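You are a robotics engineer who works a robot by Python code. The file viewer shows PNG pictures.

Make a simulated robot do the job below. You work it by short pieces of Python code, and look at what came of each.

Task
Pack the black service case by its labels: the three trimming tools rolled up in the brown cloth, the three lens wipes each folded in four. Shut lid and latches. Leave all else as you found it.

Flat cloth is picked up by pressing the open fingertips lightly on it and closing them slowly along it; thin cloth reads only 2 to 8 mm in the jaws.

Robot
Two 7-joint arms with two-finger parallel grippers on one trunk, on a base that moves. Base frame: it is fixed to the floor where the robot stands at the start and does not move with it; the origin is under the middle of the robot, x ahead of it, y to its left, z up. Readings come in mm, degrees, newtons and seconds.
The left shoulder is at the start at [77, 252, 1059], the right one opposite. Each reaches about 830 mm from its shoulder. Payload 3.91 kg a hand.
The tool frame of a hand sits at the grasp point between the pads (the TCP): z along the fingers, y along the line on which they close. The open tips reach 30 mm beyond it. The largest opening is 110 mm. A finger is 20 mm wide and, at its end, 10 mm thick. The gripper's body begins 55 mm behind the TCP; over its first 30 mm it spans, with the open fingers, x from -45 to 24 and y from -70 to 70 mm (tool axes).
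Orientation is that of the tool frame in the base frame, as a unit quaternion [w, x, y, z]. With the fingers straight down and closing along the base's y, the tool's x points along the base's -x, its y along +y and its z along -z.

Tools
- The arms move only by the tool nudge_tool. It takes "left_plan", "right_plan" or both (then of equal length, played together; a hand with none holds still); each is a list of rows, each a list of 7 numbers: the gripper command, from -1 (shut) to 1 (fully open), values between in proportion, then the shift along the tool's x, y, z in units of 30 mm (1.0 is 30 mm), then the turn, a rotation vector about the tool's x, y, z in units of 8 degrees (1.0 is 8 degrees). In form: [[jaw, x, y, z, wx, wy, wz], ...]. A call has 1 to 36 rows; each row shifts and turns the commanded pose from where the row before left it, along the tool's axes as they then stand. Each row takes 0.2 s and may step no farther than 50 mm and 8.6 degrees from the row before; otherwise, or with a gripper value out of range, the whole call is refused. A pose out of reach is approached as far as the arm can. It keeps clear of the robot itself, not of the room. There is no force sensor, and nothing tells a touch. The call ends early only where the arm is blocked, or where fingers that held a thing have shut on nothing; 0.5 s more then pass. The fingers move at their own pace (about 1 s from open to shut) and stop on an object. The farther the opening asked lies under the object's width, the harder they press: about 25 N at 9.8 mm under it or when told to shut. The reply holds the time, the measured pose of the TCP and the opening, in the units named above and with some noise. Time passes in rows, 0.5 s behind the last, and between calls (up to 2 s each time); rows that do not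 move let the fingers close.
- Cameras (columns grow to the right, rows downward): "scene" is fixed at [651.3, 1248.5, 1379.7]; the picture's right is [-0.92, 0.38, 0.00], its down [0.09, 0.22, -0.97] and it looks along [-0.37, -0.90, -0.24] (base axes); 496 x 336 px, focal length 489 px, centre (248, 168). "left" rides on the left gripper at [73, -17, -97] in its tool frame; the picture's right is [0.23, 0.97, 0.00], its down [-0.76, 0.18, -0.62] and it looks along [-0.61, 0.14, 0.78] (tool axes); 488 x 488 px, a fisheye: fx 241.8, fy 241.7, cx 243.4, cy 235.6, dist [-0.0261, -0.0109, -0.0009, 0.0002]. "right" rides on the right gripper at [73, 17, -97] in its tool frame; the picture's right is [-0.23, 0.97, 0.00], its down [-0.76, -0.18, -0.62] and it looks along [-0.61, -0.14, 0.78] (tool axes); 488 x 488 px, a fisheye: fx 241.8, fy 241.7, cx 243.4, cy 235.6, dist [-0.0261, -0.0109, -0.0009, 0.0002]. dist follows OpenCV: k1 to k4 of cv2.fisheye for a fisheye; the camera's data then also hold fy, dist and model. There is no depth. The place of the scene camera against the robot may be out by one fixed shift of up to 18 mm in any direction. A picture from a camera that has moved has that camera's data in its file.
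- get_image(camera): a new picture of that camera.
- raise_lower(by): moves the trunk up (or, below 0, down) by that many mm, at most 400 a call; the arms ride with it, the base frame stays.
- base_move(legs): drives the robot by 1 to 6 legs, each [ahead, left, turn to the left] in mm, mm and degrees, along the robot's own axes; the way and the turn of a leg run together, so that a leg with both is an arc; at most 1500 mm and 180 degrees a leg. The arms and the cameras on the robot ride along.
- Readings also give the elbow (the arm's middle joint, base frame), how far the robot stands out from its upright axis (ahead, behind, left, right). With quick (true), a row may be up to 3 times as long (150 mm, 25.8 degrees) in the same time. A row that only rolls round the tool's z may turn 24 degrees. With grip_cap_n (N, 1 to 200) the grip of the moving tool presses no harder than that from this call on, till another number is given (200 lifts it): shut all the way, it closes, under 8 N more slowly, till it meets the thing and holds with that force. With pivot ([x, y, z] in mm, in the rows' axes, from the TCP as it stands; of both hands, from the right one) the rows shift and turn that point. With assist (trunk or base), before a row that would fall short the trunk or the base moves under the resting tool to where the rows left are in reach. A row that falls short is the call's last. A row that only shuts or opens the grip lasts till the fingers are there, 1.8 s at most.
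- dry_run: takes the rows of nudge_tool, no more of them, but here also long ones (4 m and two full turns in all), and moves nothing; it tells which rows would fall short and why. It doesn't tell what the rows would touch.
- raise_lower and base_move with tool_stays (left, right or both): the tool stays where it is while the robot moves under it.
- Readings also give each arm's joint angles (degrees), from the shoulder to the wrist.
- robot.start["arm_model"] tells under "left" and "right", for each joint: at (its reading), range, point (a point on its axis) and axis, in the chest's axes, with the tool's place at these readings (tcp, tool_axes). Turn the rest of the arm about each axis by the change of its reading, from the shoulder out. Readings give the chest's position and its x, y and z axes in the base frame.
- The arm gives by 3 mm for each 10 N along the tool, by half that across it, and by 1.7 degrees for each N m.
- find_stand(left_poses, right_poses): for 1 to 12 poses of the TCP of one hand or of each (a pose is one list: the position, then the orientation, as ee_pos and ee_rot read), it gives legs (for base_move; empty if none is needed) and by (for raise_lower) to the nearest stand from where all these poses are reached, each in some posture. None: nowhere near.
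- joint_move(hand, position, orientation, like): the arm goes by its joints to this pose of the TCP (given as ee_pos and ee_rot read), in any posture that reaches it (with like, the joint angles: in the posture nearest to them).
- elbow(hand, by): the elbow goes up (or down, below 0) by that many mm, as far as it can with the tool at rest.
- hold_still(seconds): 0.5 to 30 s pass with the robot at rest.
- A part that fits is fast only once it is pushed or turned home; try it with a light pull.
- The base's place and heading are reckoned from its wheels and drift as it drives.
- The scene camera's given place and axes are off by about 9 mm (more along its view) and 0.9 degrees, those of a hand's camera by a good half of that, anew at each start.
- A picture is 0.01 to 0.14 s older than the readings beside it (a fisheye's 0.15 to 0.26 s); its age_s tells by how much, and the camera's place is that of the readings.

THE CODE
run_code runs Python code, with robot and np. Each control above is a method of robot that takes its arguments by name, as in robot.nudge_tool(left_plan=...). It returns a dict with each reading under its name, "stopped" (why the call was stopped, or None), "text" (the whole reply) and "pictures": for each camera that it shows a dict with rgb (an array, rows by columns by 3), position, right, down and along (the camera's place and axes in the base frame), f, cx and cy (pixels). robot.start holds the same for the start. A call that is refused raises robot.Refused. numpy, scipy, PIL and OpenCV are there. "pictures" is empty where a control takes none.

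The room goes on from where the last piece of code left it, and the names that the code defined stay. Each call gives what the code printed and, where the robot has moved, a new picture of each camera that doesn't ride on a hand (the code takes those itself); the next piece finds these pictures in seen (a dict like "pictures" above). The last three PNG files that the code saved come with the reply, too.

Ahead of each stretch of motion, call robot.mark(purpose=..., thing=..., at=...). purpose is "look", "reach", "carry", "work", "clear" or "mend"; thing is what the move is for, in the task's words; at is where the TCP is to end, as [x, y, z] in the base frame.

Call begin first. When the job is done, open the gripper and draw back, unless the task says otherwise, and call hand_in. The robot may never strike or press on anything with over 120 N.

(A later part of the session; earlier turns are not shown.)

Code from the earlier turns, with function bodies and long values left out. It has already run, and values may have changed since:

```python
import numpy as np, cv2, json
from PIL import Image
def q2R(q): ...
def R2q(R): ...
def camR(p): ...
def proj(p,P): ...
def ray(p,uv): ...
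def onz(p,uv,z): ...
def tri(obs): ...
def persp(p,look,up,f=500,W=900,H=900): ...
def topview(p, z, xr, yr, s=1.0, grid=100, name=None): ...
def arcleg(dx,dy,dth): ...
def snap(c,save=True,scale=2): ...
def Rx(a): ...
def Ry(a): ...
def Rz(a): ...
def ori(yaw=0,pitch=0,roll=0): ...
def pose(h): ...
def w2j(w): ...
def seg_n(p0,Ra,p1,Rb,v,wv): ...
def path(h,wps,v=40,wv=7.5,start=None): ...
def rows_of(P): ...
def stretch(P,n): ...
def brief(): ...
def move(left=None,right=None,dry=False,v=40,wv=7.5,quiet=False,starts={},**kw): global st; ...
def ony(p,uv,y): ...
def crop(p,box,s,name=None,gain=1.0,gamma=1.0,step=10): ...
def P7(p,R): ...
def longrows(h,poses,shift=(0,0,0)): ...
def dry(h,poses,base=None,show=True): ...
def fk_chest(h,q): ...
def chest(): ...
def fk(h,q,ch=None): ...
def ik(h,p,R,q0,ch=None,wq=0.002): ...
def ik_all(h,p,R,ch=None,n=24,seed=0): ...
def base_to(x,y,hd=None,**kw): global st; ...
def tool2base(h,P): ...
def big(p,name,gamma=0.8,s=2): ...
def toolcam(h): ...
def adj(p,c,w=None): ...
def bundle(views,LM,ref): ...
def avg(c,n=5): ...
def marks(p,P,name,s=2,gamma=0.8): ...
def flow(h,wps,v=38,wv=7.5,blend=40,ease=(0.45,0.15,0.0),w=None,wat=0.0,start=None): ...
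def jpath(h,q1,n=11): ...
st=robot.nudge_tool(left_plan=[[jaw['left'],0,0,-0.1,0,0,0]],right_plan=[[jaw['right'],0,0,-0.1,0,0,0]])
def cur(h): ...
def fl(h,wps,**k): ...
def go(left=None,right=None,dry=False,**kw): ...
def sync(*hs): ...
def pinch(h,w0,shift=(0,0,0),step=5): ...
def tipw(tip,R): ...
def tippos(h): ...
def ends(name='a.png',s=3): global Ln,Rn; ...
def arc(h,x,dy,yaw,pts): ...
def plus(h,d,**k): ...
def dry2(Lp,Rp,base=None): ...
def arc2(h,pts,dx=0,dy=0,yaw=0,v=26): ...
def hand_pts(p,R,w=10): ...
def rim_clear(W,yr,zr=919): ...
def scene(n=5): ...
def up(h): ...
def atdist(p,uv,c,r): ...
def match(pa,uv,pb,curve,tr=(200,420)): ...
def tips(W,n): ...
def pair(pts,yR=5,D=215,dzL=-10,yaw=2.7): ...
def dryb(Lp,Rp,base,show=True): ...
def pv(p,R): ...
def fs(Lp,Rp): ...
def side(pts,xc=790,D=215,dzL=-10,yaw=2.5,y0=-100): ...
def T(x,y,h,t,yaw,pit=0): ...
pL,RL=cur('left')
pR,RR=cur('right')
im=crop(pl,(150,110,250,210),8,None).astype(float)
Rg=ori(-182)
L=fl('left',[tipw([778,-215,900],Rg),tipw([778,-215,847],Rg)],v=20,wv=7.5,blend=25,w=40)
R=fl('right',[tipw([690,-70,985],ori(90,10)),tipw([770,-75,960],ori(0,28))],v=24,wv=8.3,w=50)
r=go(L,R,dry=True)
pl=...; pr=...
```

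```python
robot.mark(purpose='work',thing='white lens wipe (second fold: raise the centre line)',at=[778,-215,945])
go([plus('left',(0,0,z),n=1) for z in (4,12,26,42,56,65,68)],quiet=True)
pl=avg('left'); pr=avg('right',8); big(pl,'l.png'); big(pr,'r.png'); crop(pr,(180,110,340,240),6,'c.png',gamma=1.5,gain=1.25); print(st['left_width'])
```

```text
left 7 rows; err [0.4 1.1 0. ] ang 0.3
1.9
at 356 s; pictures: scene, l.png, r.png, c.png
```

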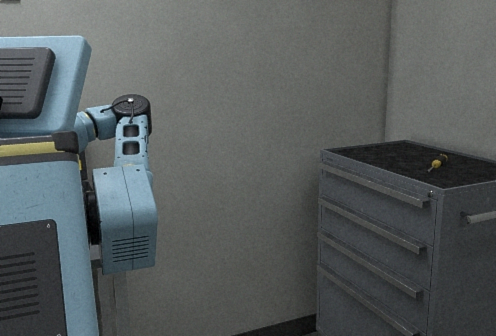

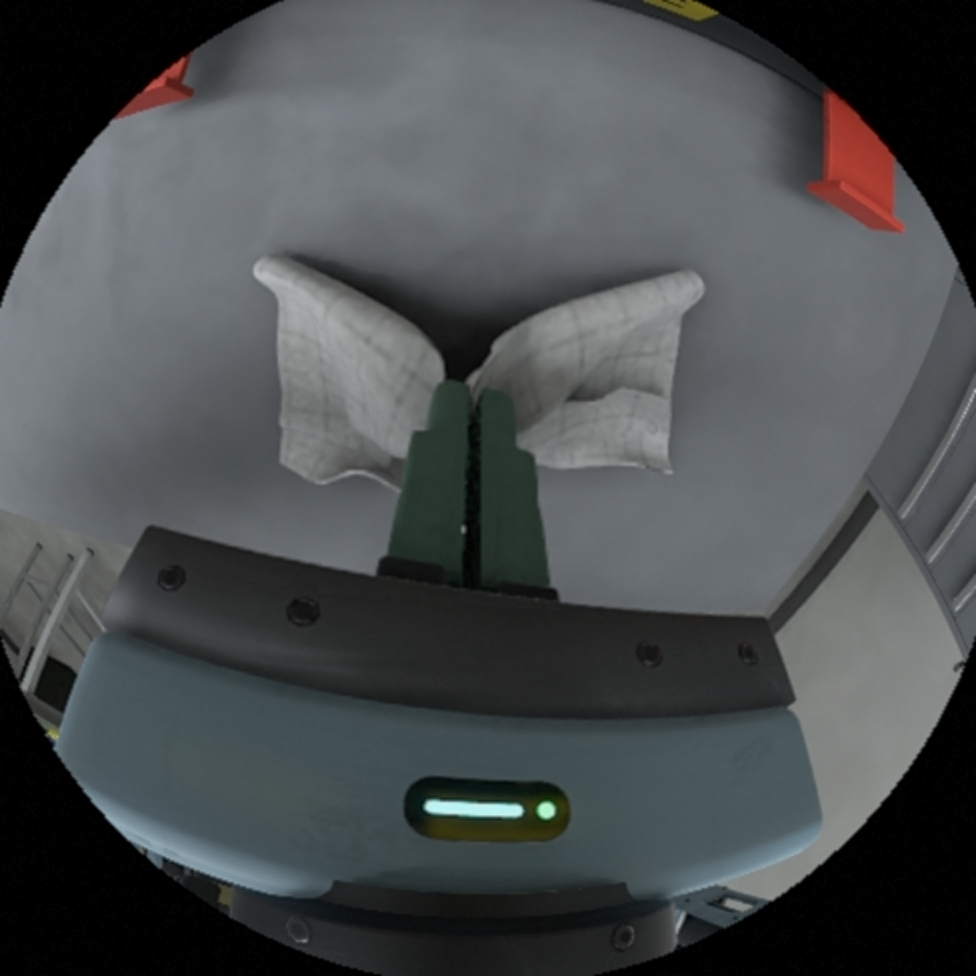

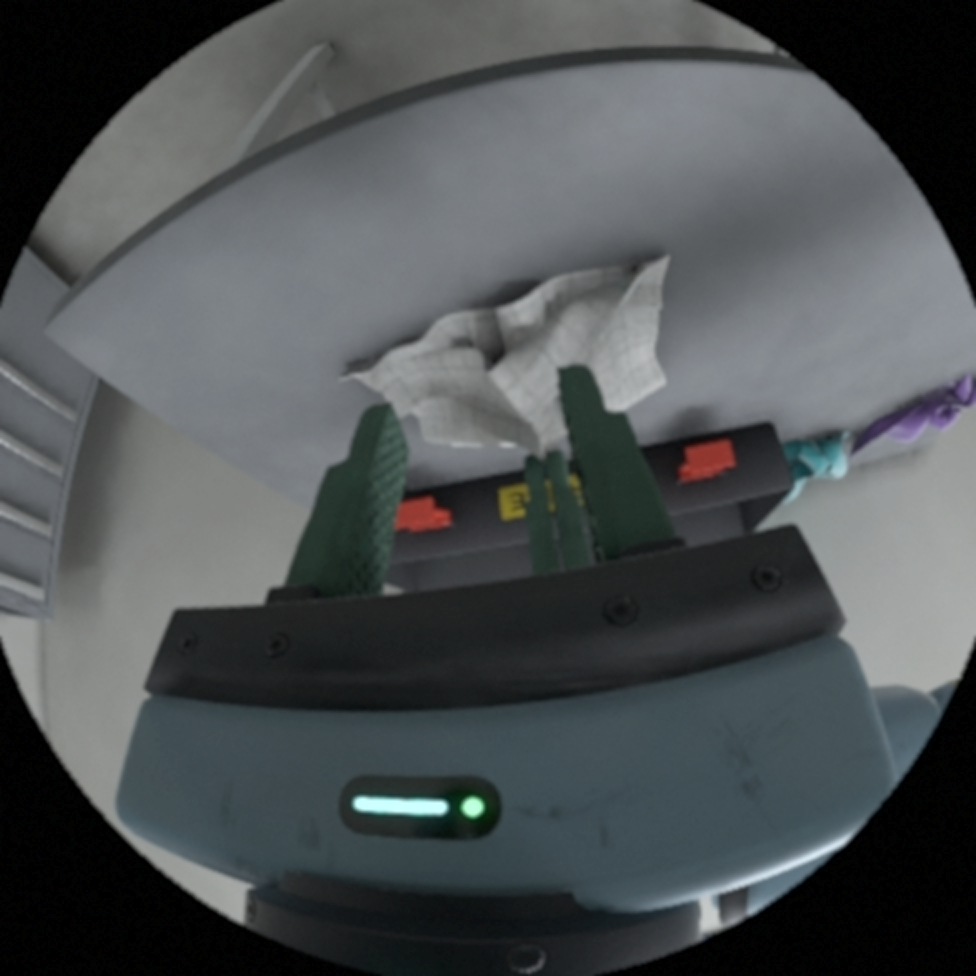

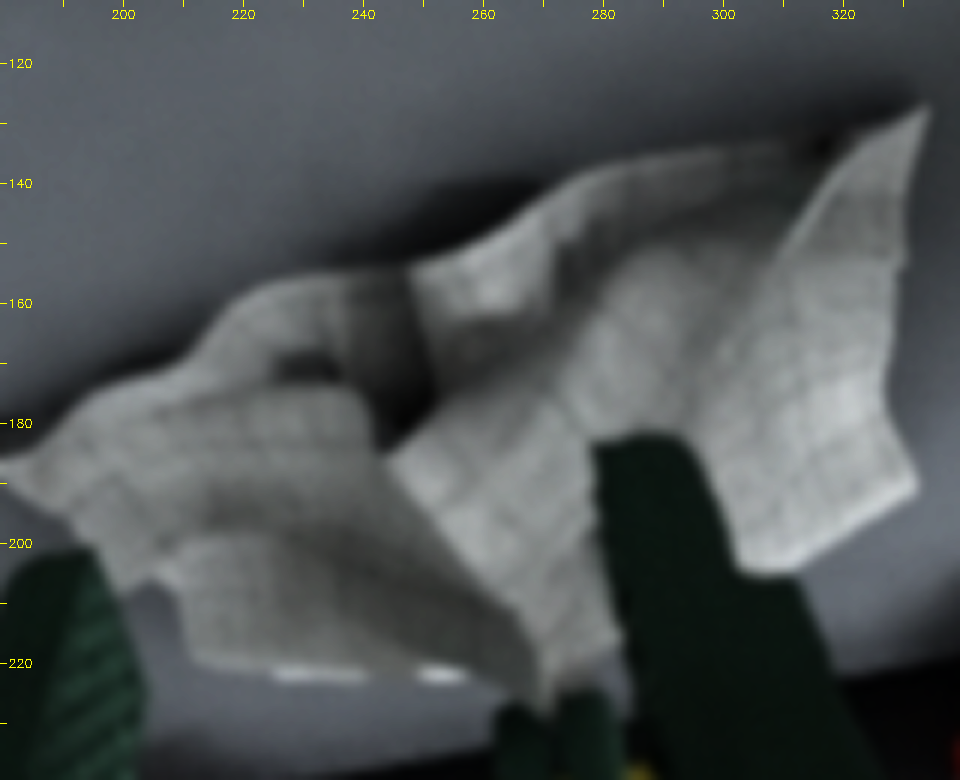

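```python
print(pr['position'],tippos('left'))
for n,uv in [('lower crest edge',(248,154)),('lower crest in',(252,176)),('top crest edge',(244,186)),('top mid',(257,205)),('low edge -x',(226,156)),('low edge +x',(278,138)),('top edge -x',(232,173)),('top edge +x',(287,150))]:
    print(n,[onz(pr,uv,z).round(0).tolist() for z in (850,865,880,895)])
print('corners',tri([(pr,(334,127)),(pl,(140,230))]),tri([(pr,(171,188)),(pl,(336,236))]))
print('spine ends',tri([(pr,(333,191)),(pl,(130,130))]),tri([(pr,(212,220)),(pl,(350,137))]))
```

```text
[ 788.5   50.  1038.2] [ 778.3 -213.9  915. ]
lower crest edge [[774.0, -150.0, 850.0], [775.0, -134.0, 865.0], [776.0, -118.0, 880.0], [777.0, -102.0, 895.0]]
lower crest in [[771.0, -192.0, 850.0], [773.0, -172.0, 865.0], [774.0, -153.0, 880.0], [776.0, -134.0, 895.0]]
top crest edge [[758.0, -210.0, 850.0], [760.0, -189.0, 865.0], [763.0, -168.0, 880.0], [765.0, -148.0, 895.0]]
top mid [[767.0, -264.0, 850.0], [769.0, -239.0, 865.0], [771.0, -214.0, 880.0], [772.0, -189.0, 895.0]]
low edge -x [[750.0, -146.0, 850.0], [753.0, -130.0, 865.0], [756.0, -115.0, 880.0], [759.0, -99.0, 895.0]]
low edge +x [[810.0, -134.0, 850.0], [808.0, -119.0, 865.0], [806.0, -104.0, 880.0], [805.0, -90.0, 895.0]]
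top edge -x [[749.0, -178.0, 850.0], [752.0, -160.0, 865.0], [755.0, -141.0, 880.0], [758.0, -123.0, 895.0]]
top edge +x [[818.0, -155.0, 850.0], [816.0, -139.0, 865.0], [813.0, -122.0, 880.0], [811.0, -106.0, 895.0]]
corners (array([ 870.1, -127.9,  849.4]), [2.6, 2.6]) (array([ 669.8, -168.4,  859.9]), [2.5, 2.5])
spine ends (array([ 874.4, -239.2,  861.2]), [5.3, 5.3]) (array([ 694.5, -266.4,  860.1]), [0.3, 0.3])
at 356 s; pictures: none, as the robot has not moved
```

```python
robot.mark(purpose='reach',thing='white lens wipe (ridge of the second fold)',at=[772,-120,935])
R=fl('right',[tipw([772,-135,910],ori(-3,30))],v=20,w=56)
r=go(None,R,dry=True)
if 'every row' in r['text']:
    go(None,R,quiet=True)
    pr0=pr; pr=avg('right',8); big(pr,'r.png'); crop(pr,(170,120,330,290),5,'c.png',gamma=1.4,gain=1.35)
```

```text
7 rows; every row is in reach
right 7 rows; err [-0.4  0.5  0.4] ang 0.1
at 358 s; pictures: scene, r.png, c.png
```

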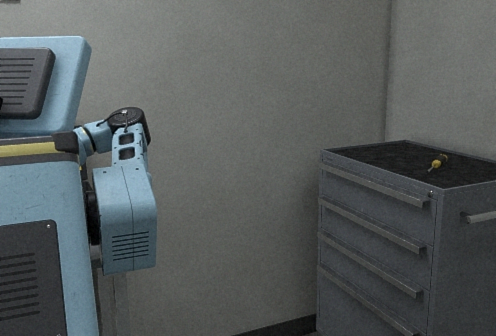

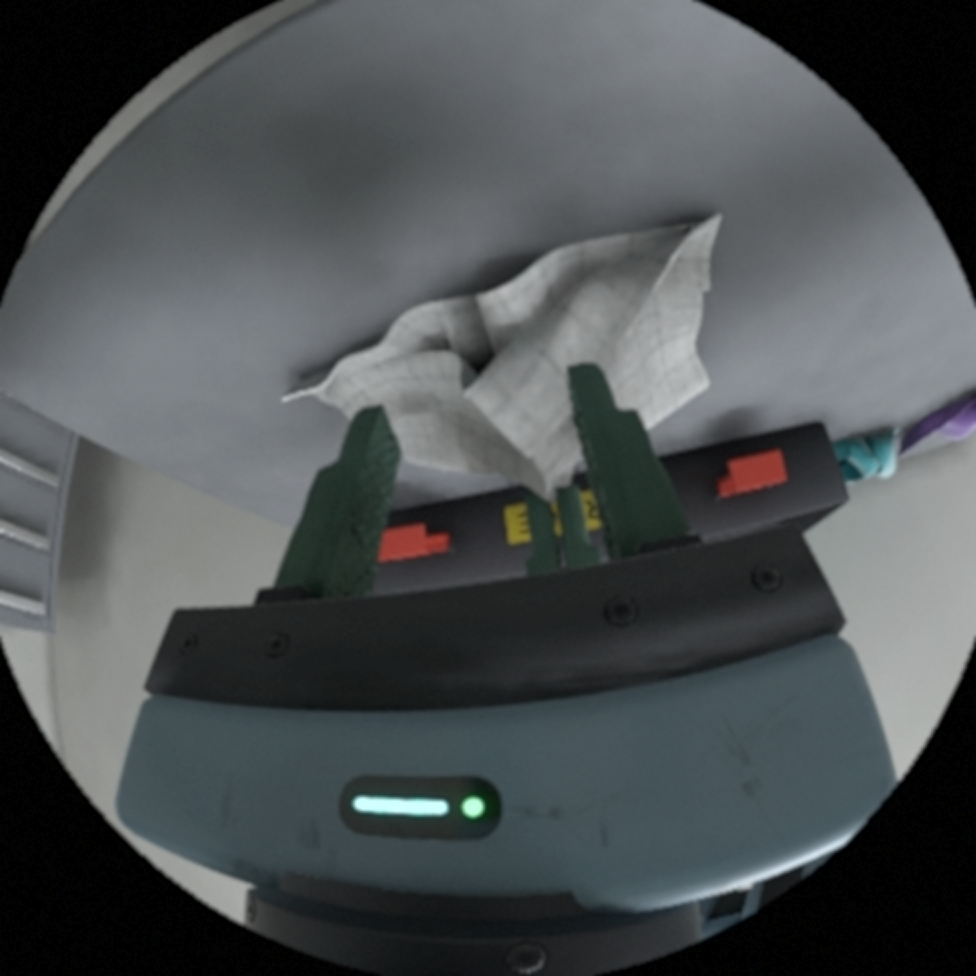

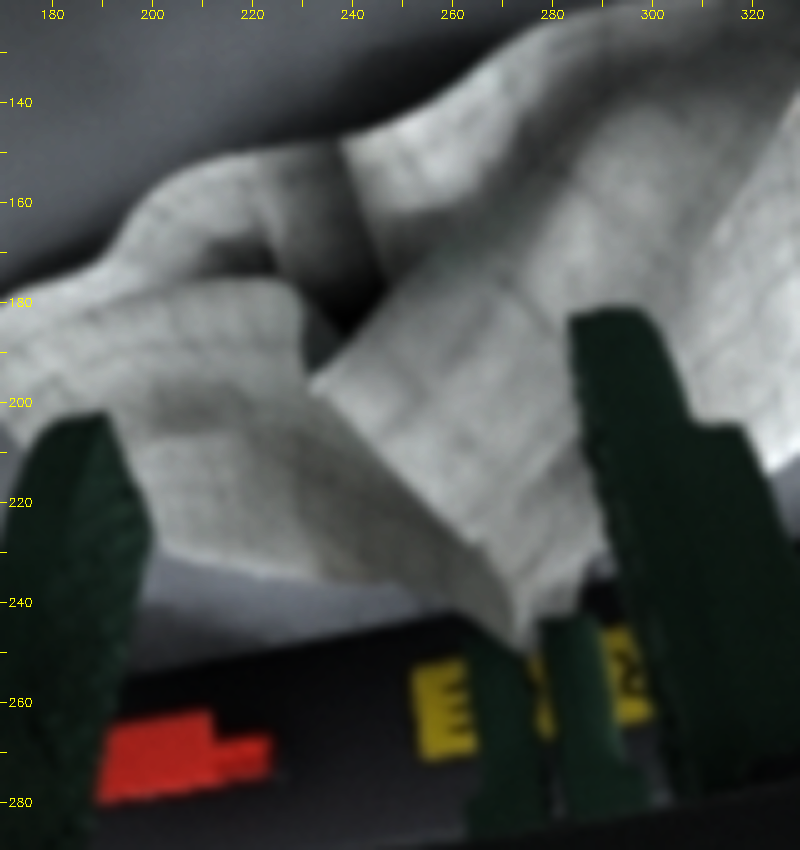

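```python
robot.mark(purpose='mend',thing='white lens wipe (upper edge is folded back; lay it down to turn it out)',at=[778,-215,877])
pL,RL=cur('left')
L=fl('left',[tipw([778,-212,880],RL),tipw([778,-215,847.5],RL)],v=14)+[dict(w=w,n=1) for w in (14,22,30,38,46)]+[dict(n=1)]
R=fl('right',[tipw([720,-45,975],ori(15,20))],v=14)
r=go(L,R,dry=True)
if 'every row' in r['text']:
    go(L,R)
    pl=avg('left'); pr=avg('right',8); big(pl,'l.png'); big(pr,'r.png')
    im=topview(pr,852,(630,930),(-260,-80),3.3,20).astype(float); Image.fromarray(np.clip((im-70)*1.8,0,255).astype(np.uint8)).save('u.png')
```

```text
14 rows; every row is in reach
left 14 rows; err [-0.4  0.6  2.7] ang 0.2
right 14 rows; err [0.1 0.8 0.1] ang 0.3
left [ 777.6 -214.4  880.2] z [-0.0, 0.0, -1.0] y [-1.0, 0.04, 0.0] w 45.3 J [130.3, 7.4, -99.6, 76.9, 99.7, -83.4, -113.5] elb [1052.1, -76.0, 1098.9]
right [ 717.4  -34.3 1003.3] z [0.09, -0.33, -0.94] y [0.97, 0.25, -0.0] w 55.8 J [151.3, 30.1, -90.6, 133.7, 97.6, -82.3, 89.2] elb [394.9, -6.0, 1205.0]
t 361.1 stopped None chest [789.0, 274.4, 1069.3] {"left joints allow a turn about the tool's z of": [60.0, -310.0], "right joints allow a turn about the tool's z of": [80.0, -260.0]}
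at 361 s; pictures: scene, l.png, r.png, u.png
```

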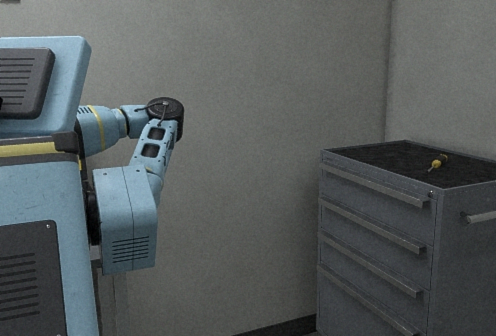

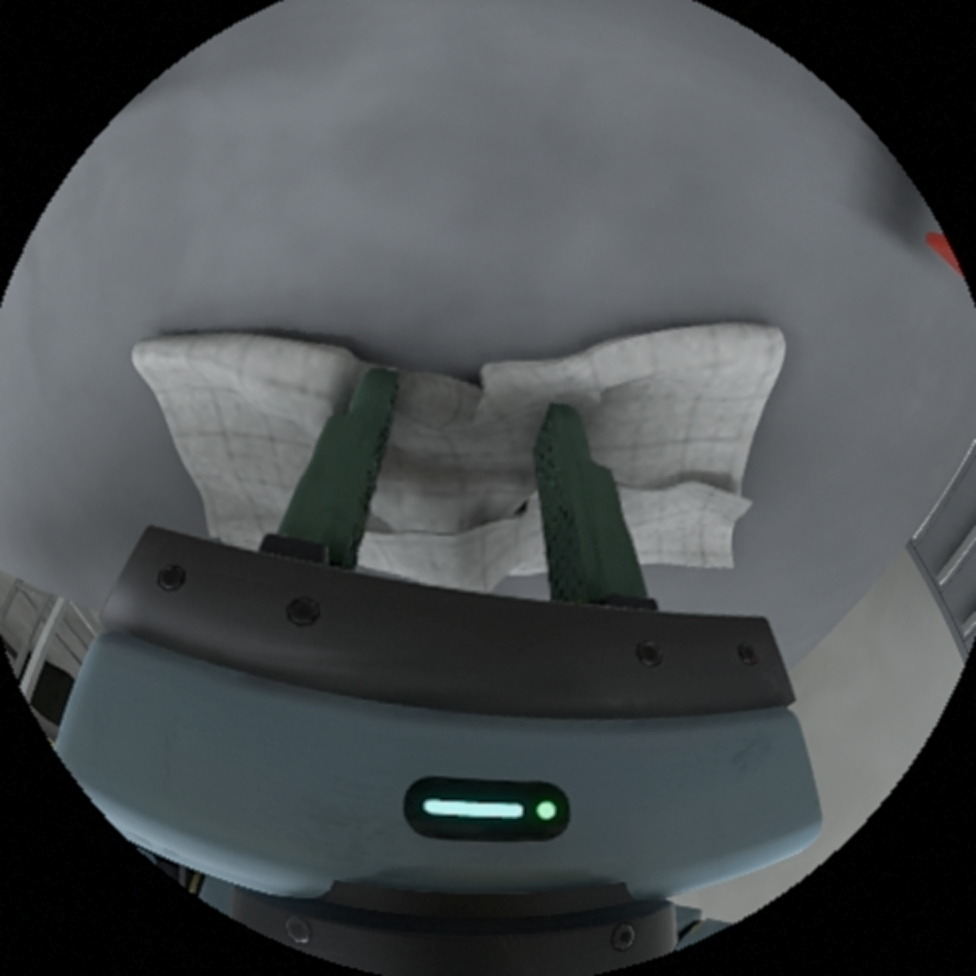

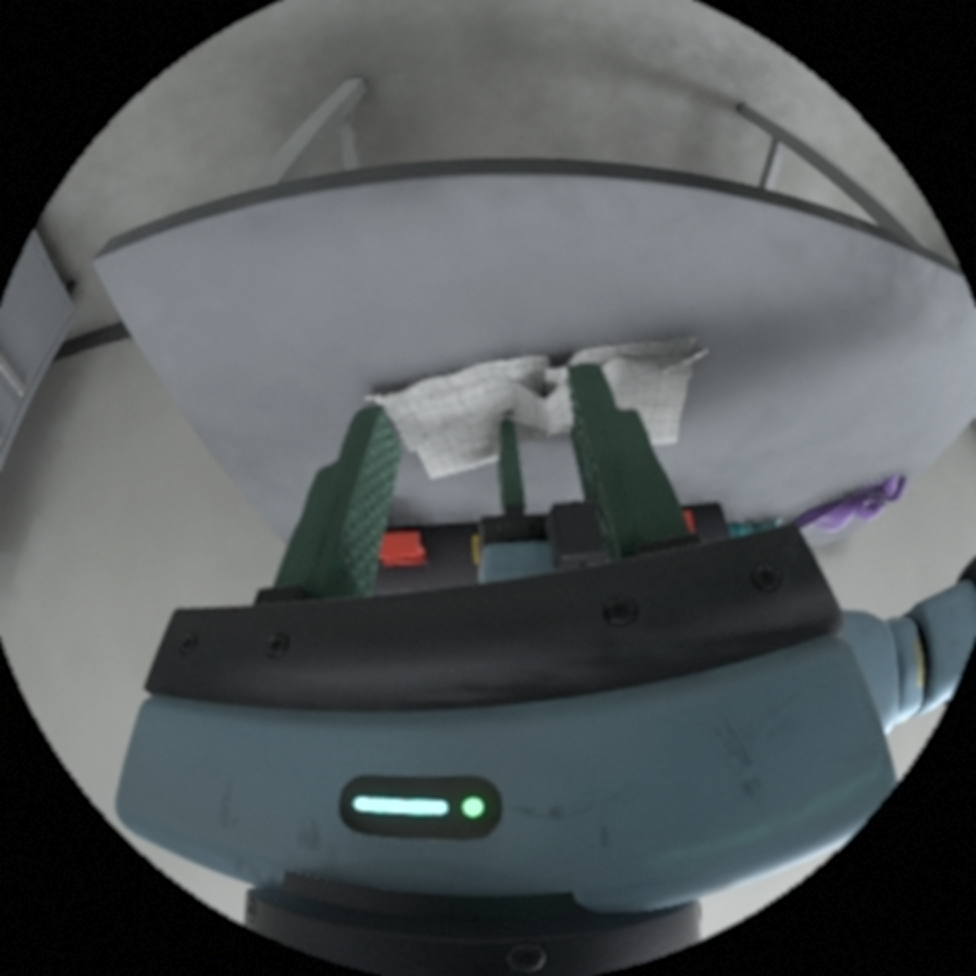

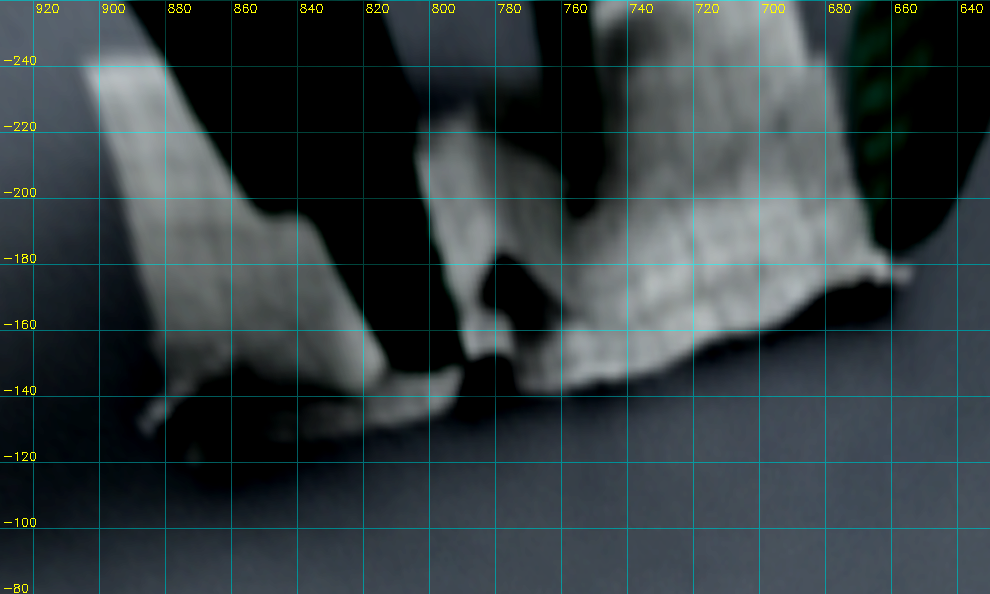

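```python
eL=onz(pl,(67,173),856); eR=onz(pl,(391,166),856); print(eL.round(0),eR.round(0))
robot.mark(purpose='mend',thing='white lens wipe (take both ends of the spine)',at=[790,-225,930])
L=fl('left',[tipw([785,-215,895],ori(-175)),tipw([eL[0]-14,eL[1]+14,900],ori(-92))],v=20,wv=8,blend=20,w=36,wat=0.2)
R=fl('right',[tipw([660,-130,965],ori(60,8)),tipw([eR[0]+8,eR[1]+18,900],ori(105))],v=20,wv=8,w=36)
r=go(L,R,dry=True)
if 'every row' in r['text']:
    go(L,R)
    pl=avg('left',8); pr=avg('right',8); big(pl,'l.png')
    Image.fromarray(topview(pl,853,(760,940),(-290,-90),4,20)).save('t.png'); Image.fromarray(topview(pr,853,(630,810),(-290,-90),4,20)).save('u.png')
```

```text
[ 891. -228.  856.] [ 691. -268.  856.]
16 rows; every row is in reach
left 16 rows; err [0.2 0.8 0.2] ang 0.2
right 16 rows; err [-0.7  0.9  0.4] ang 0.4
left [ 876.7 -213.2  930.2] z [0.0, 0.0, -1.0] y [-0.04, -1.0, -0.0] w 36.0 J [140.3, 22.0, -105.2, 88.4, 107.0, -82.6, -28.7] elb [1136.9, -51.1, 1150.9]
right [ 697.9 -249.1  930.4] z [0.0, -0.01, -1.0] y [-0.26, 0.97, -0.01] w 35.8 J [131.3, 19.4, -93.4, 78.0, 98.2, -91.1, -46.8] elb [453.1, -61.0, 1108.8]
t 364.7 stopped None chest [789.1, 274.1, 1071.0] {"left joints allow a turn about the tool's z of": [140.0, -220.0], "right joints allow a turn about the tool's z of": [220.0, -120.0]}
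at 365 s; pictures: scene, l.png, t.png, u.png
```

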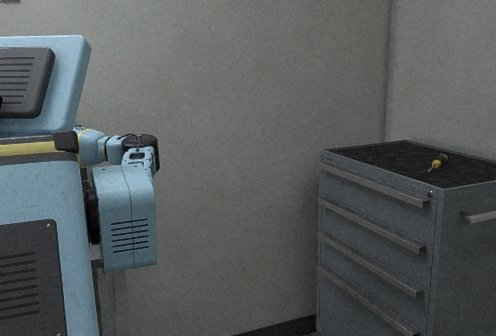

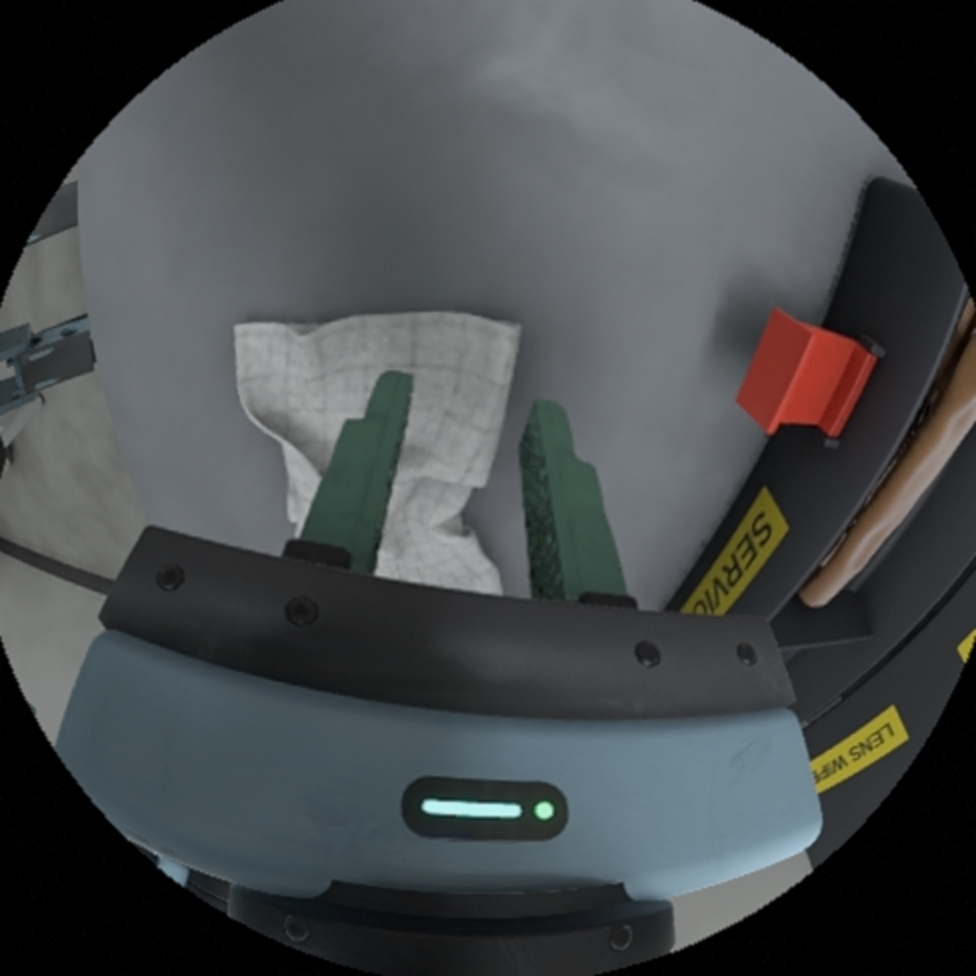

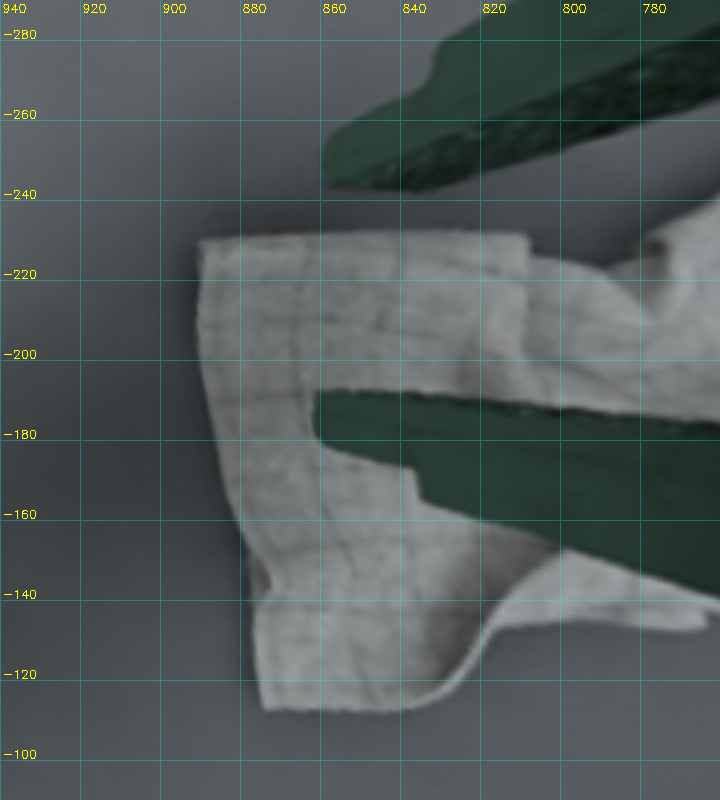

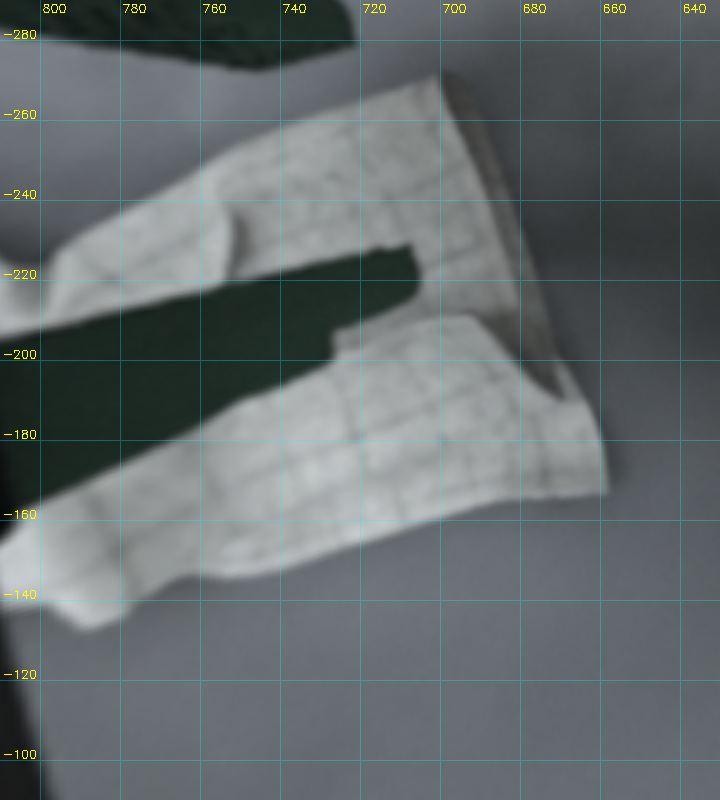

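```python
robot.mark(purpose='mend',thing='white lens wipe (take both ends of the spine)',at=[792,-234,877])
L=fl('left',[tipw([877,-215,870],ori(-92)),tipw([877,-215,847],ori(-92))],v=16,blend=10,w=36)
R=fl('right',[tipw([706,-252.5,870],ori(107)),tipw([706,-252.5,847],ori(107))],v=16,blend=10,w=36)
go(L,R,quiet=True); go(pinch('left',36),pinch('right',36),quiet=True); print(st['left_width'],st['right_width'])
PL=[T(895,-85,128,8,-88),T(895,-95,100,14,-88),T(896,-200,9,32,-88)]; PR=[T(686,-92,128,8,92),T(686,-102,100,14,92),T(687,-207,9,32,92)]
t=dryb(PL,PR,(791.5,334.5))
if min(st['left_width'],st['right_width'])>1:
    robot.mark(purpose='mend',thing='white lens wipe (hang it by its spine)',at=[790,-90,1010])
    L=fl('left',[T(882,-205,45,0,-91),T(892,-170,128,4,-88),PL[0]],v=22,blend=40); R=fl('right',[T(700,-235,45,0,102),T(686,-180,128,4,92),PR[0]],v=22,blend=40)
    go(L,R); robot.hold_still(seconds=0.8)
    pl=avg('left',4); pr=avg('right',4); big(pl,'l.png'); big(pr,'r.png')
```

```text
left 6 rows; err [-0.3  0.9  2.5] ang 0.2
right 6 rows; err [-0.5  1.   2.9] ang 0.4
left 10 rows; err [-0.4  1.1  2.5] ang 0.3
right 10 rows; err [-0.2  1.   2.9] ang 0.4
2.6 2.9
(791.5, 334.5) every row is in reach
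left 13 rows; err [0.9 1.  0.2] ang 0.4
right 13 rows; err [-0.7  0.6  0.3] ang 0.3
left [ 895.9  -88.2 1005.9] z [0.0, 0.14, -0.99] y [0.03, -0.99, -0.14] w 2.6 J [150.1, 31.4, -99.2, 109.3, 121.7, -89.7, -12.6] elb [1186.8, -13.1, 1194.0]
right [ 685.3  -95.6 1006. ] z [0.0, 0.14, -0.99] y [-0.03, 0.99, 0.14] w 2.7 J [140.0, 30.2, -87.7, 106.8, 115.9, -97.6, -13.5] elb [394.0, -29.0, 1152.0]
t 377.2 stopped None chest [789.2, 273.9, 1070.1] {"left joints allow a turn about the tool's z of": [170.0, -190.0], "right joints allow a turn about the tool's z of": [200.0, -160.0]}
at 378 s; pictures: scene, l.png, r.png
```

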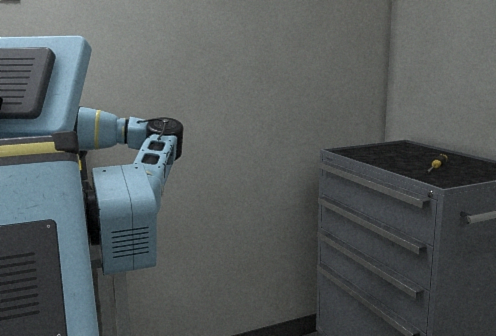

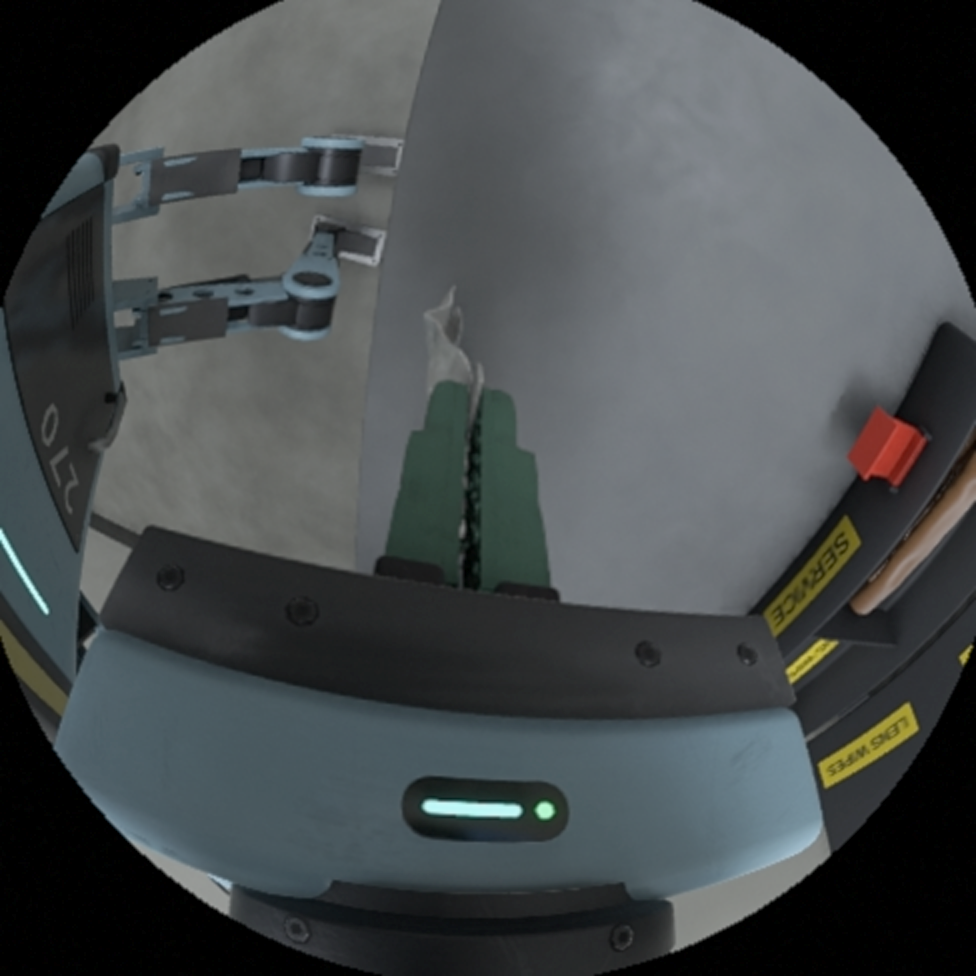

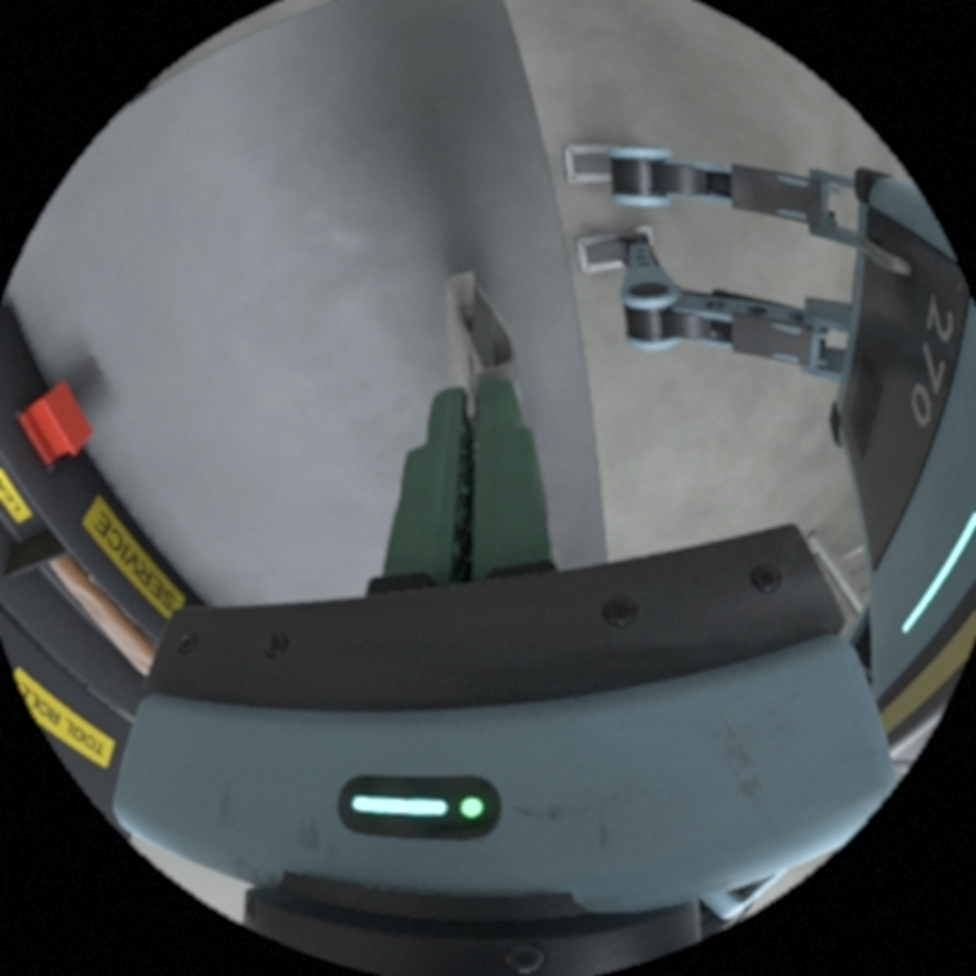

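```python
pl=avg('left',6); pr=avg('right',6)
crop(pl,(195,130,265,215),10,'c.png',gamma=1.0,gain=1.5); crop(pr,(205,125,275,210),10,'d.png',gamma=1.0,gain=1.4)
```

```text
at 378 s; pictures: c.png, d.png
```

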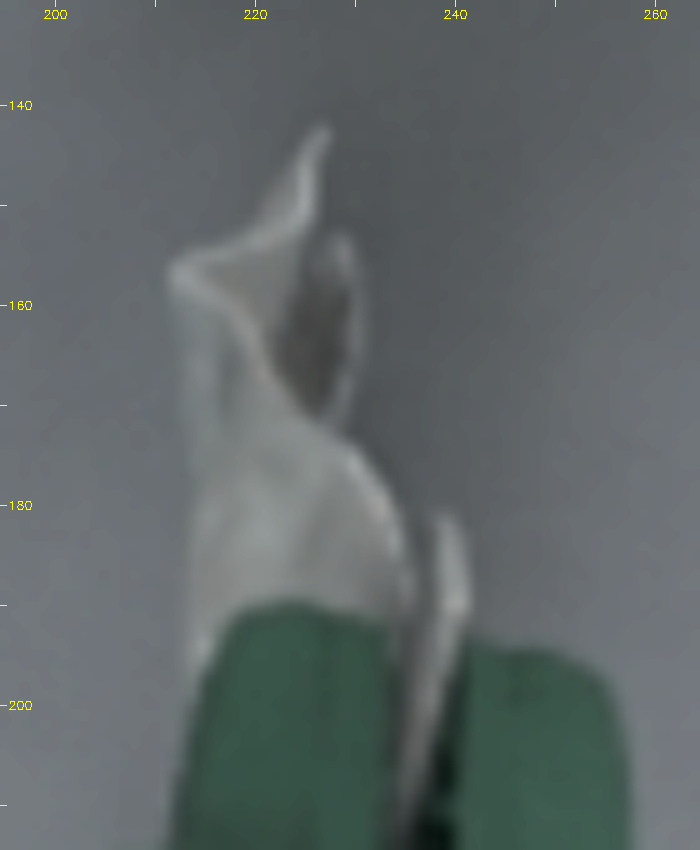

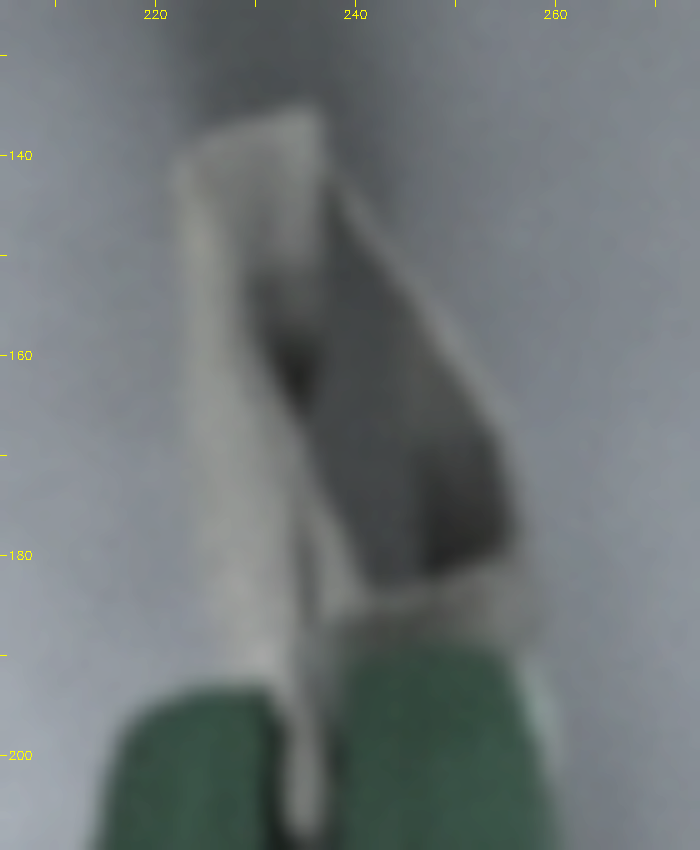

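```python
robot.mark(purpose='work',thing='white lens wipe (first fold: lay it down)',at=[791,-218,882])
PL=[T(895,-98,100,14,-88),T(897,-200,9,32,-88)]; PR=[T(685,-105,100,14,92),T(687,-207,9,32,92)]
go(fl('left',PL,v=18,blend=20)+[dict(w=14,n=3)],fl('right',PR,v=18,blend=20)+[dict(w=14,n=3)],quiet=True)
robot.mark(purpose='clear',thing='white lens wipe',at=[790,-160,975])
pL,RL=cur('left'); pR,RR=cur('right')
L=fl('left',[(pL-40*RL[:,2]+[0,-8,0],RL),tipw([830,-215,935],ori(-150))],v=22,wv=8,blend=25,w=40,wat=0.4)
R=fl('right',[(pR-40*RR[:,2]+[0,-8,0],RR),tipw([700,-110,965],ori(45,10))],v=22,wv=8,blend=25,w=40,wat=0.4)
r=go(L,R,dry=True)
if 'every row' in r['text']:
    go(L,R)
    pl=avg('left',8); pr=avg('right',8); big(pl,'l.png'); big(pr,'r.png')
    Image.fromarray(topview(pl,852,(630,950),(-260,-60),3,20)).save('t.png')
```

```text
left 16 rows; err [-0.4  0.2  0.4] ang 0.1
right 16 rows; err [-1.   0.8  0.8] ang 0.3
13 rows; every row is in reach
left 13 rows; err [0.  1.  0.5] ang 0.3
right 13 rows; err [-1.3  0.5  0.2] ang 0.3
left [ 830.  -214.   965.5] z [0.0, -0.0, -1.0] y [-0.87, -0.5, -0.0] w 39.7 J [138.7, 15.3, -97.1, 81.8, 105.9, -89.6, -84.5] elb [1098.1, -61.3, 1149.0]
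right [ 695.  -105.8  994.7] z [0.12, -0.12, -0.98] y [0.71, 0.7, 0.0] w 39.7 J [145.0, 34.5, -93.5, 116.9, 105.0, -81.9, 37.1] elb [372.0, -9.9, 1171.0]
t 384.7 stopped None chest [789.1, 273.9, 1071.1] {"left joints allow a turn about the tool's z of": [90.0, -280.0], "right joints allow a turn about the tool's z of": [140.0, -210.0]}
at 385 s; pictures: scene, l.png, r.png, t.png
```

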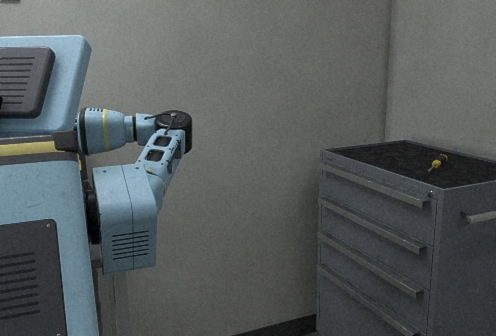

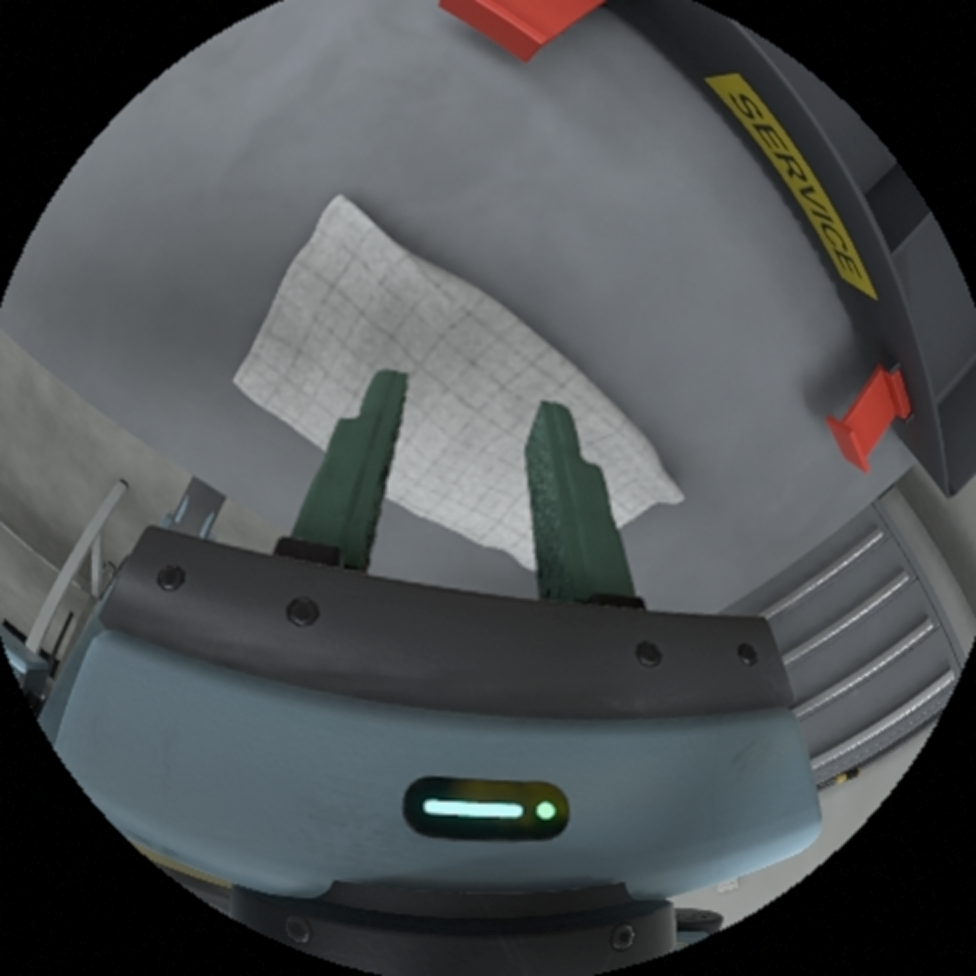

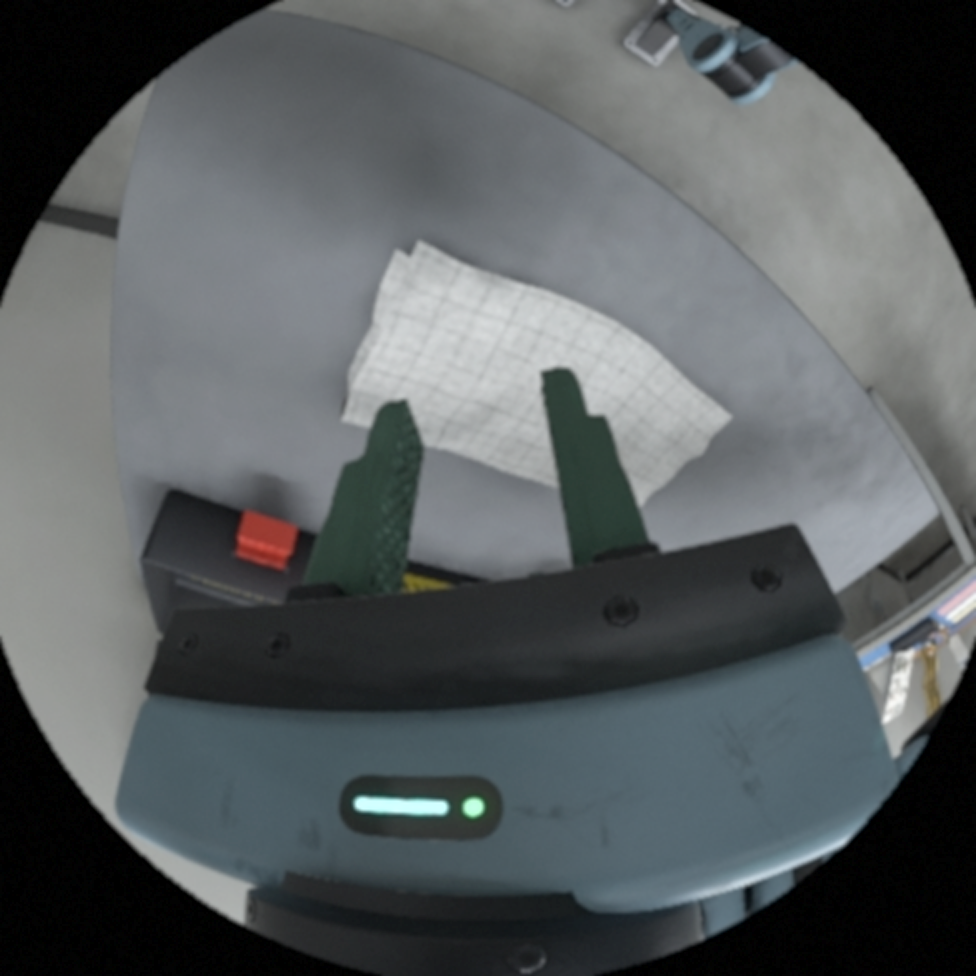

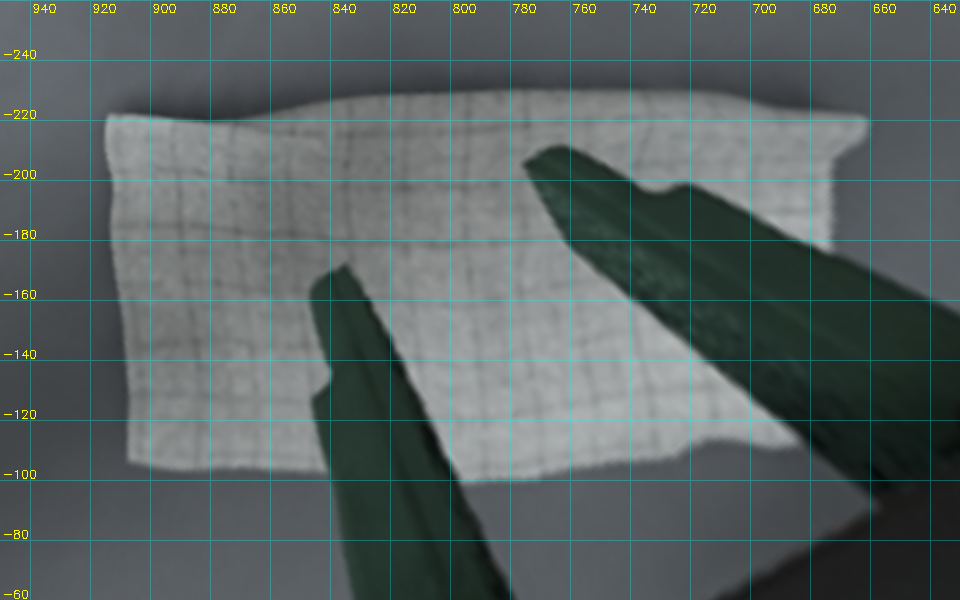

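```python
pr=avg('right',12)
im=topview(pr,851,(650,930),(-250,-80),3.5,20).astype(float); Image.fromarray(np.clip((im-110)*2.2,0,255).astype(np.uint8)).save('u.png')
im=crop(pr,(185,110,300,185),8,None).astype(float); Image.fromarray(np.clip((im-110)*2.3,0,255).astype(np.uint8)).save('c.png')
im=crop(pr,(280,140,380,235),8,None).astype(float); Image.fromarray(np.clip((im-110)*2.3,0,255).astype(np.uint8)).save('d.png')
```

```text
at 385 s; pictures: u.png, c.png, d.png
```

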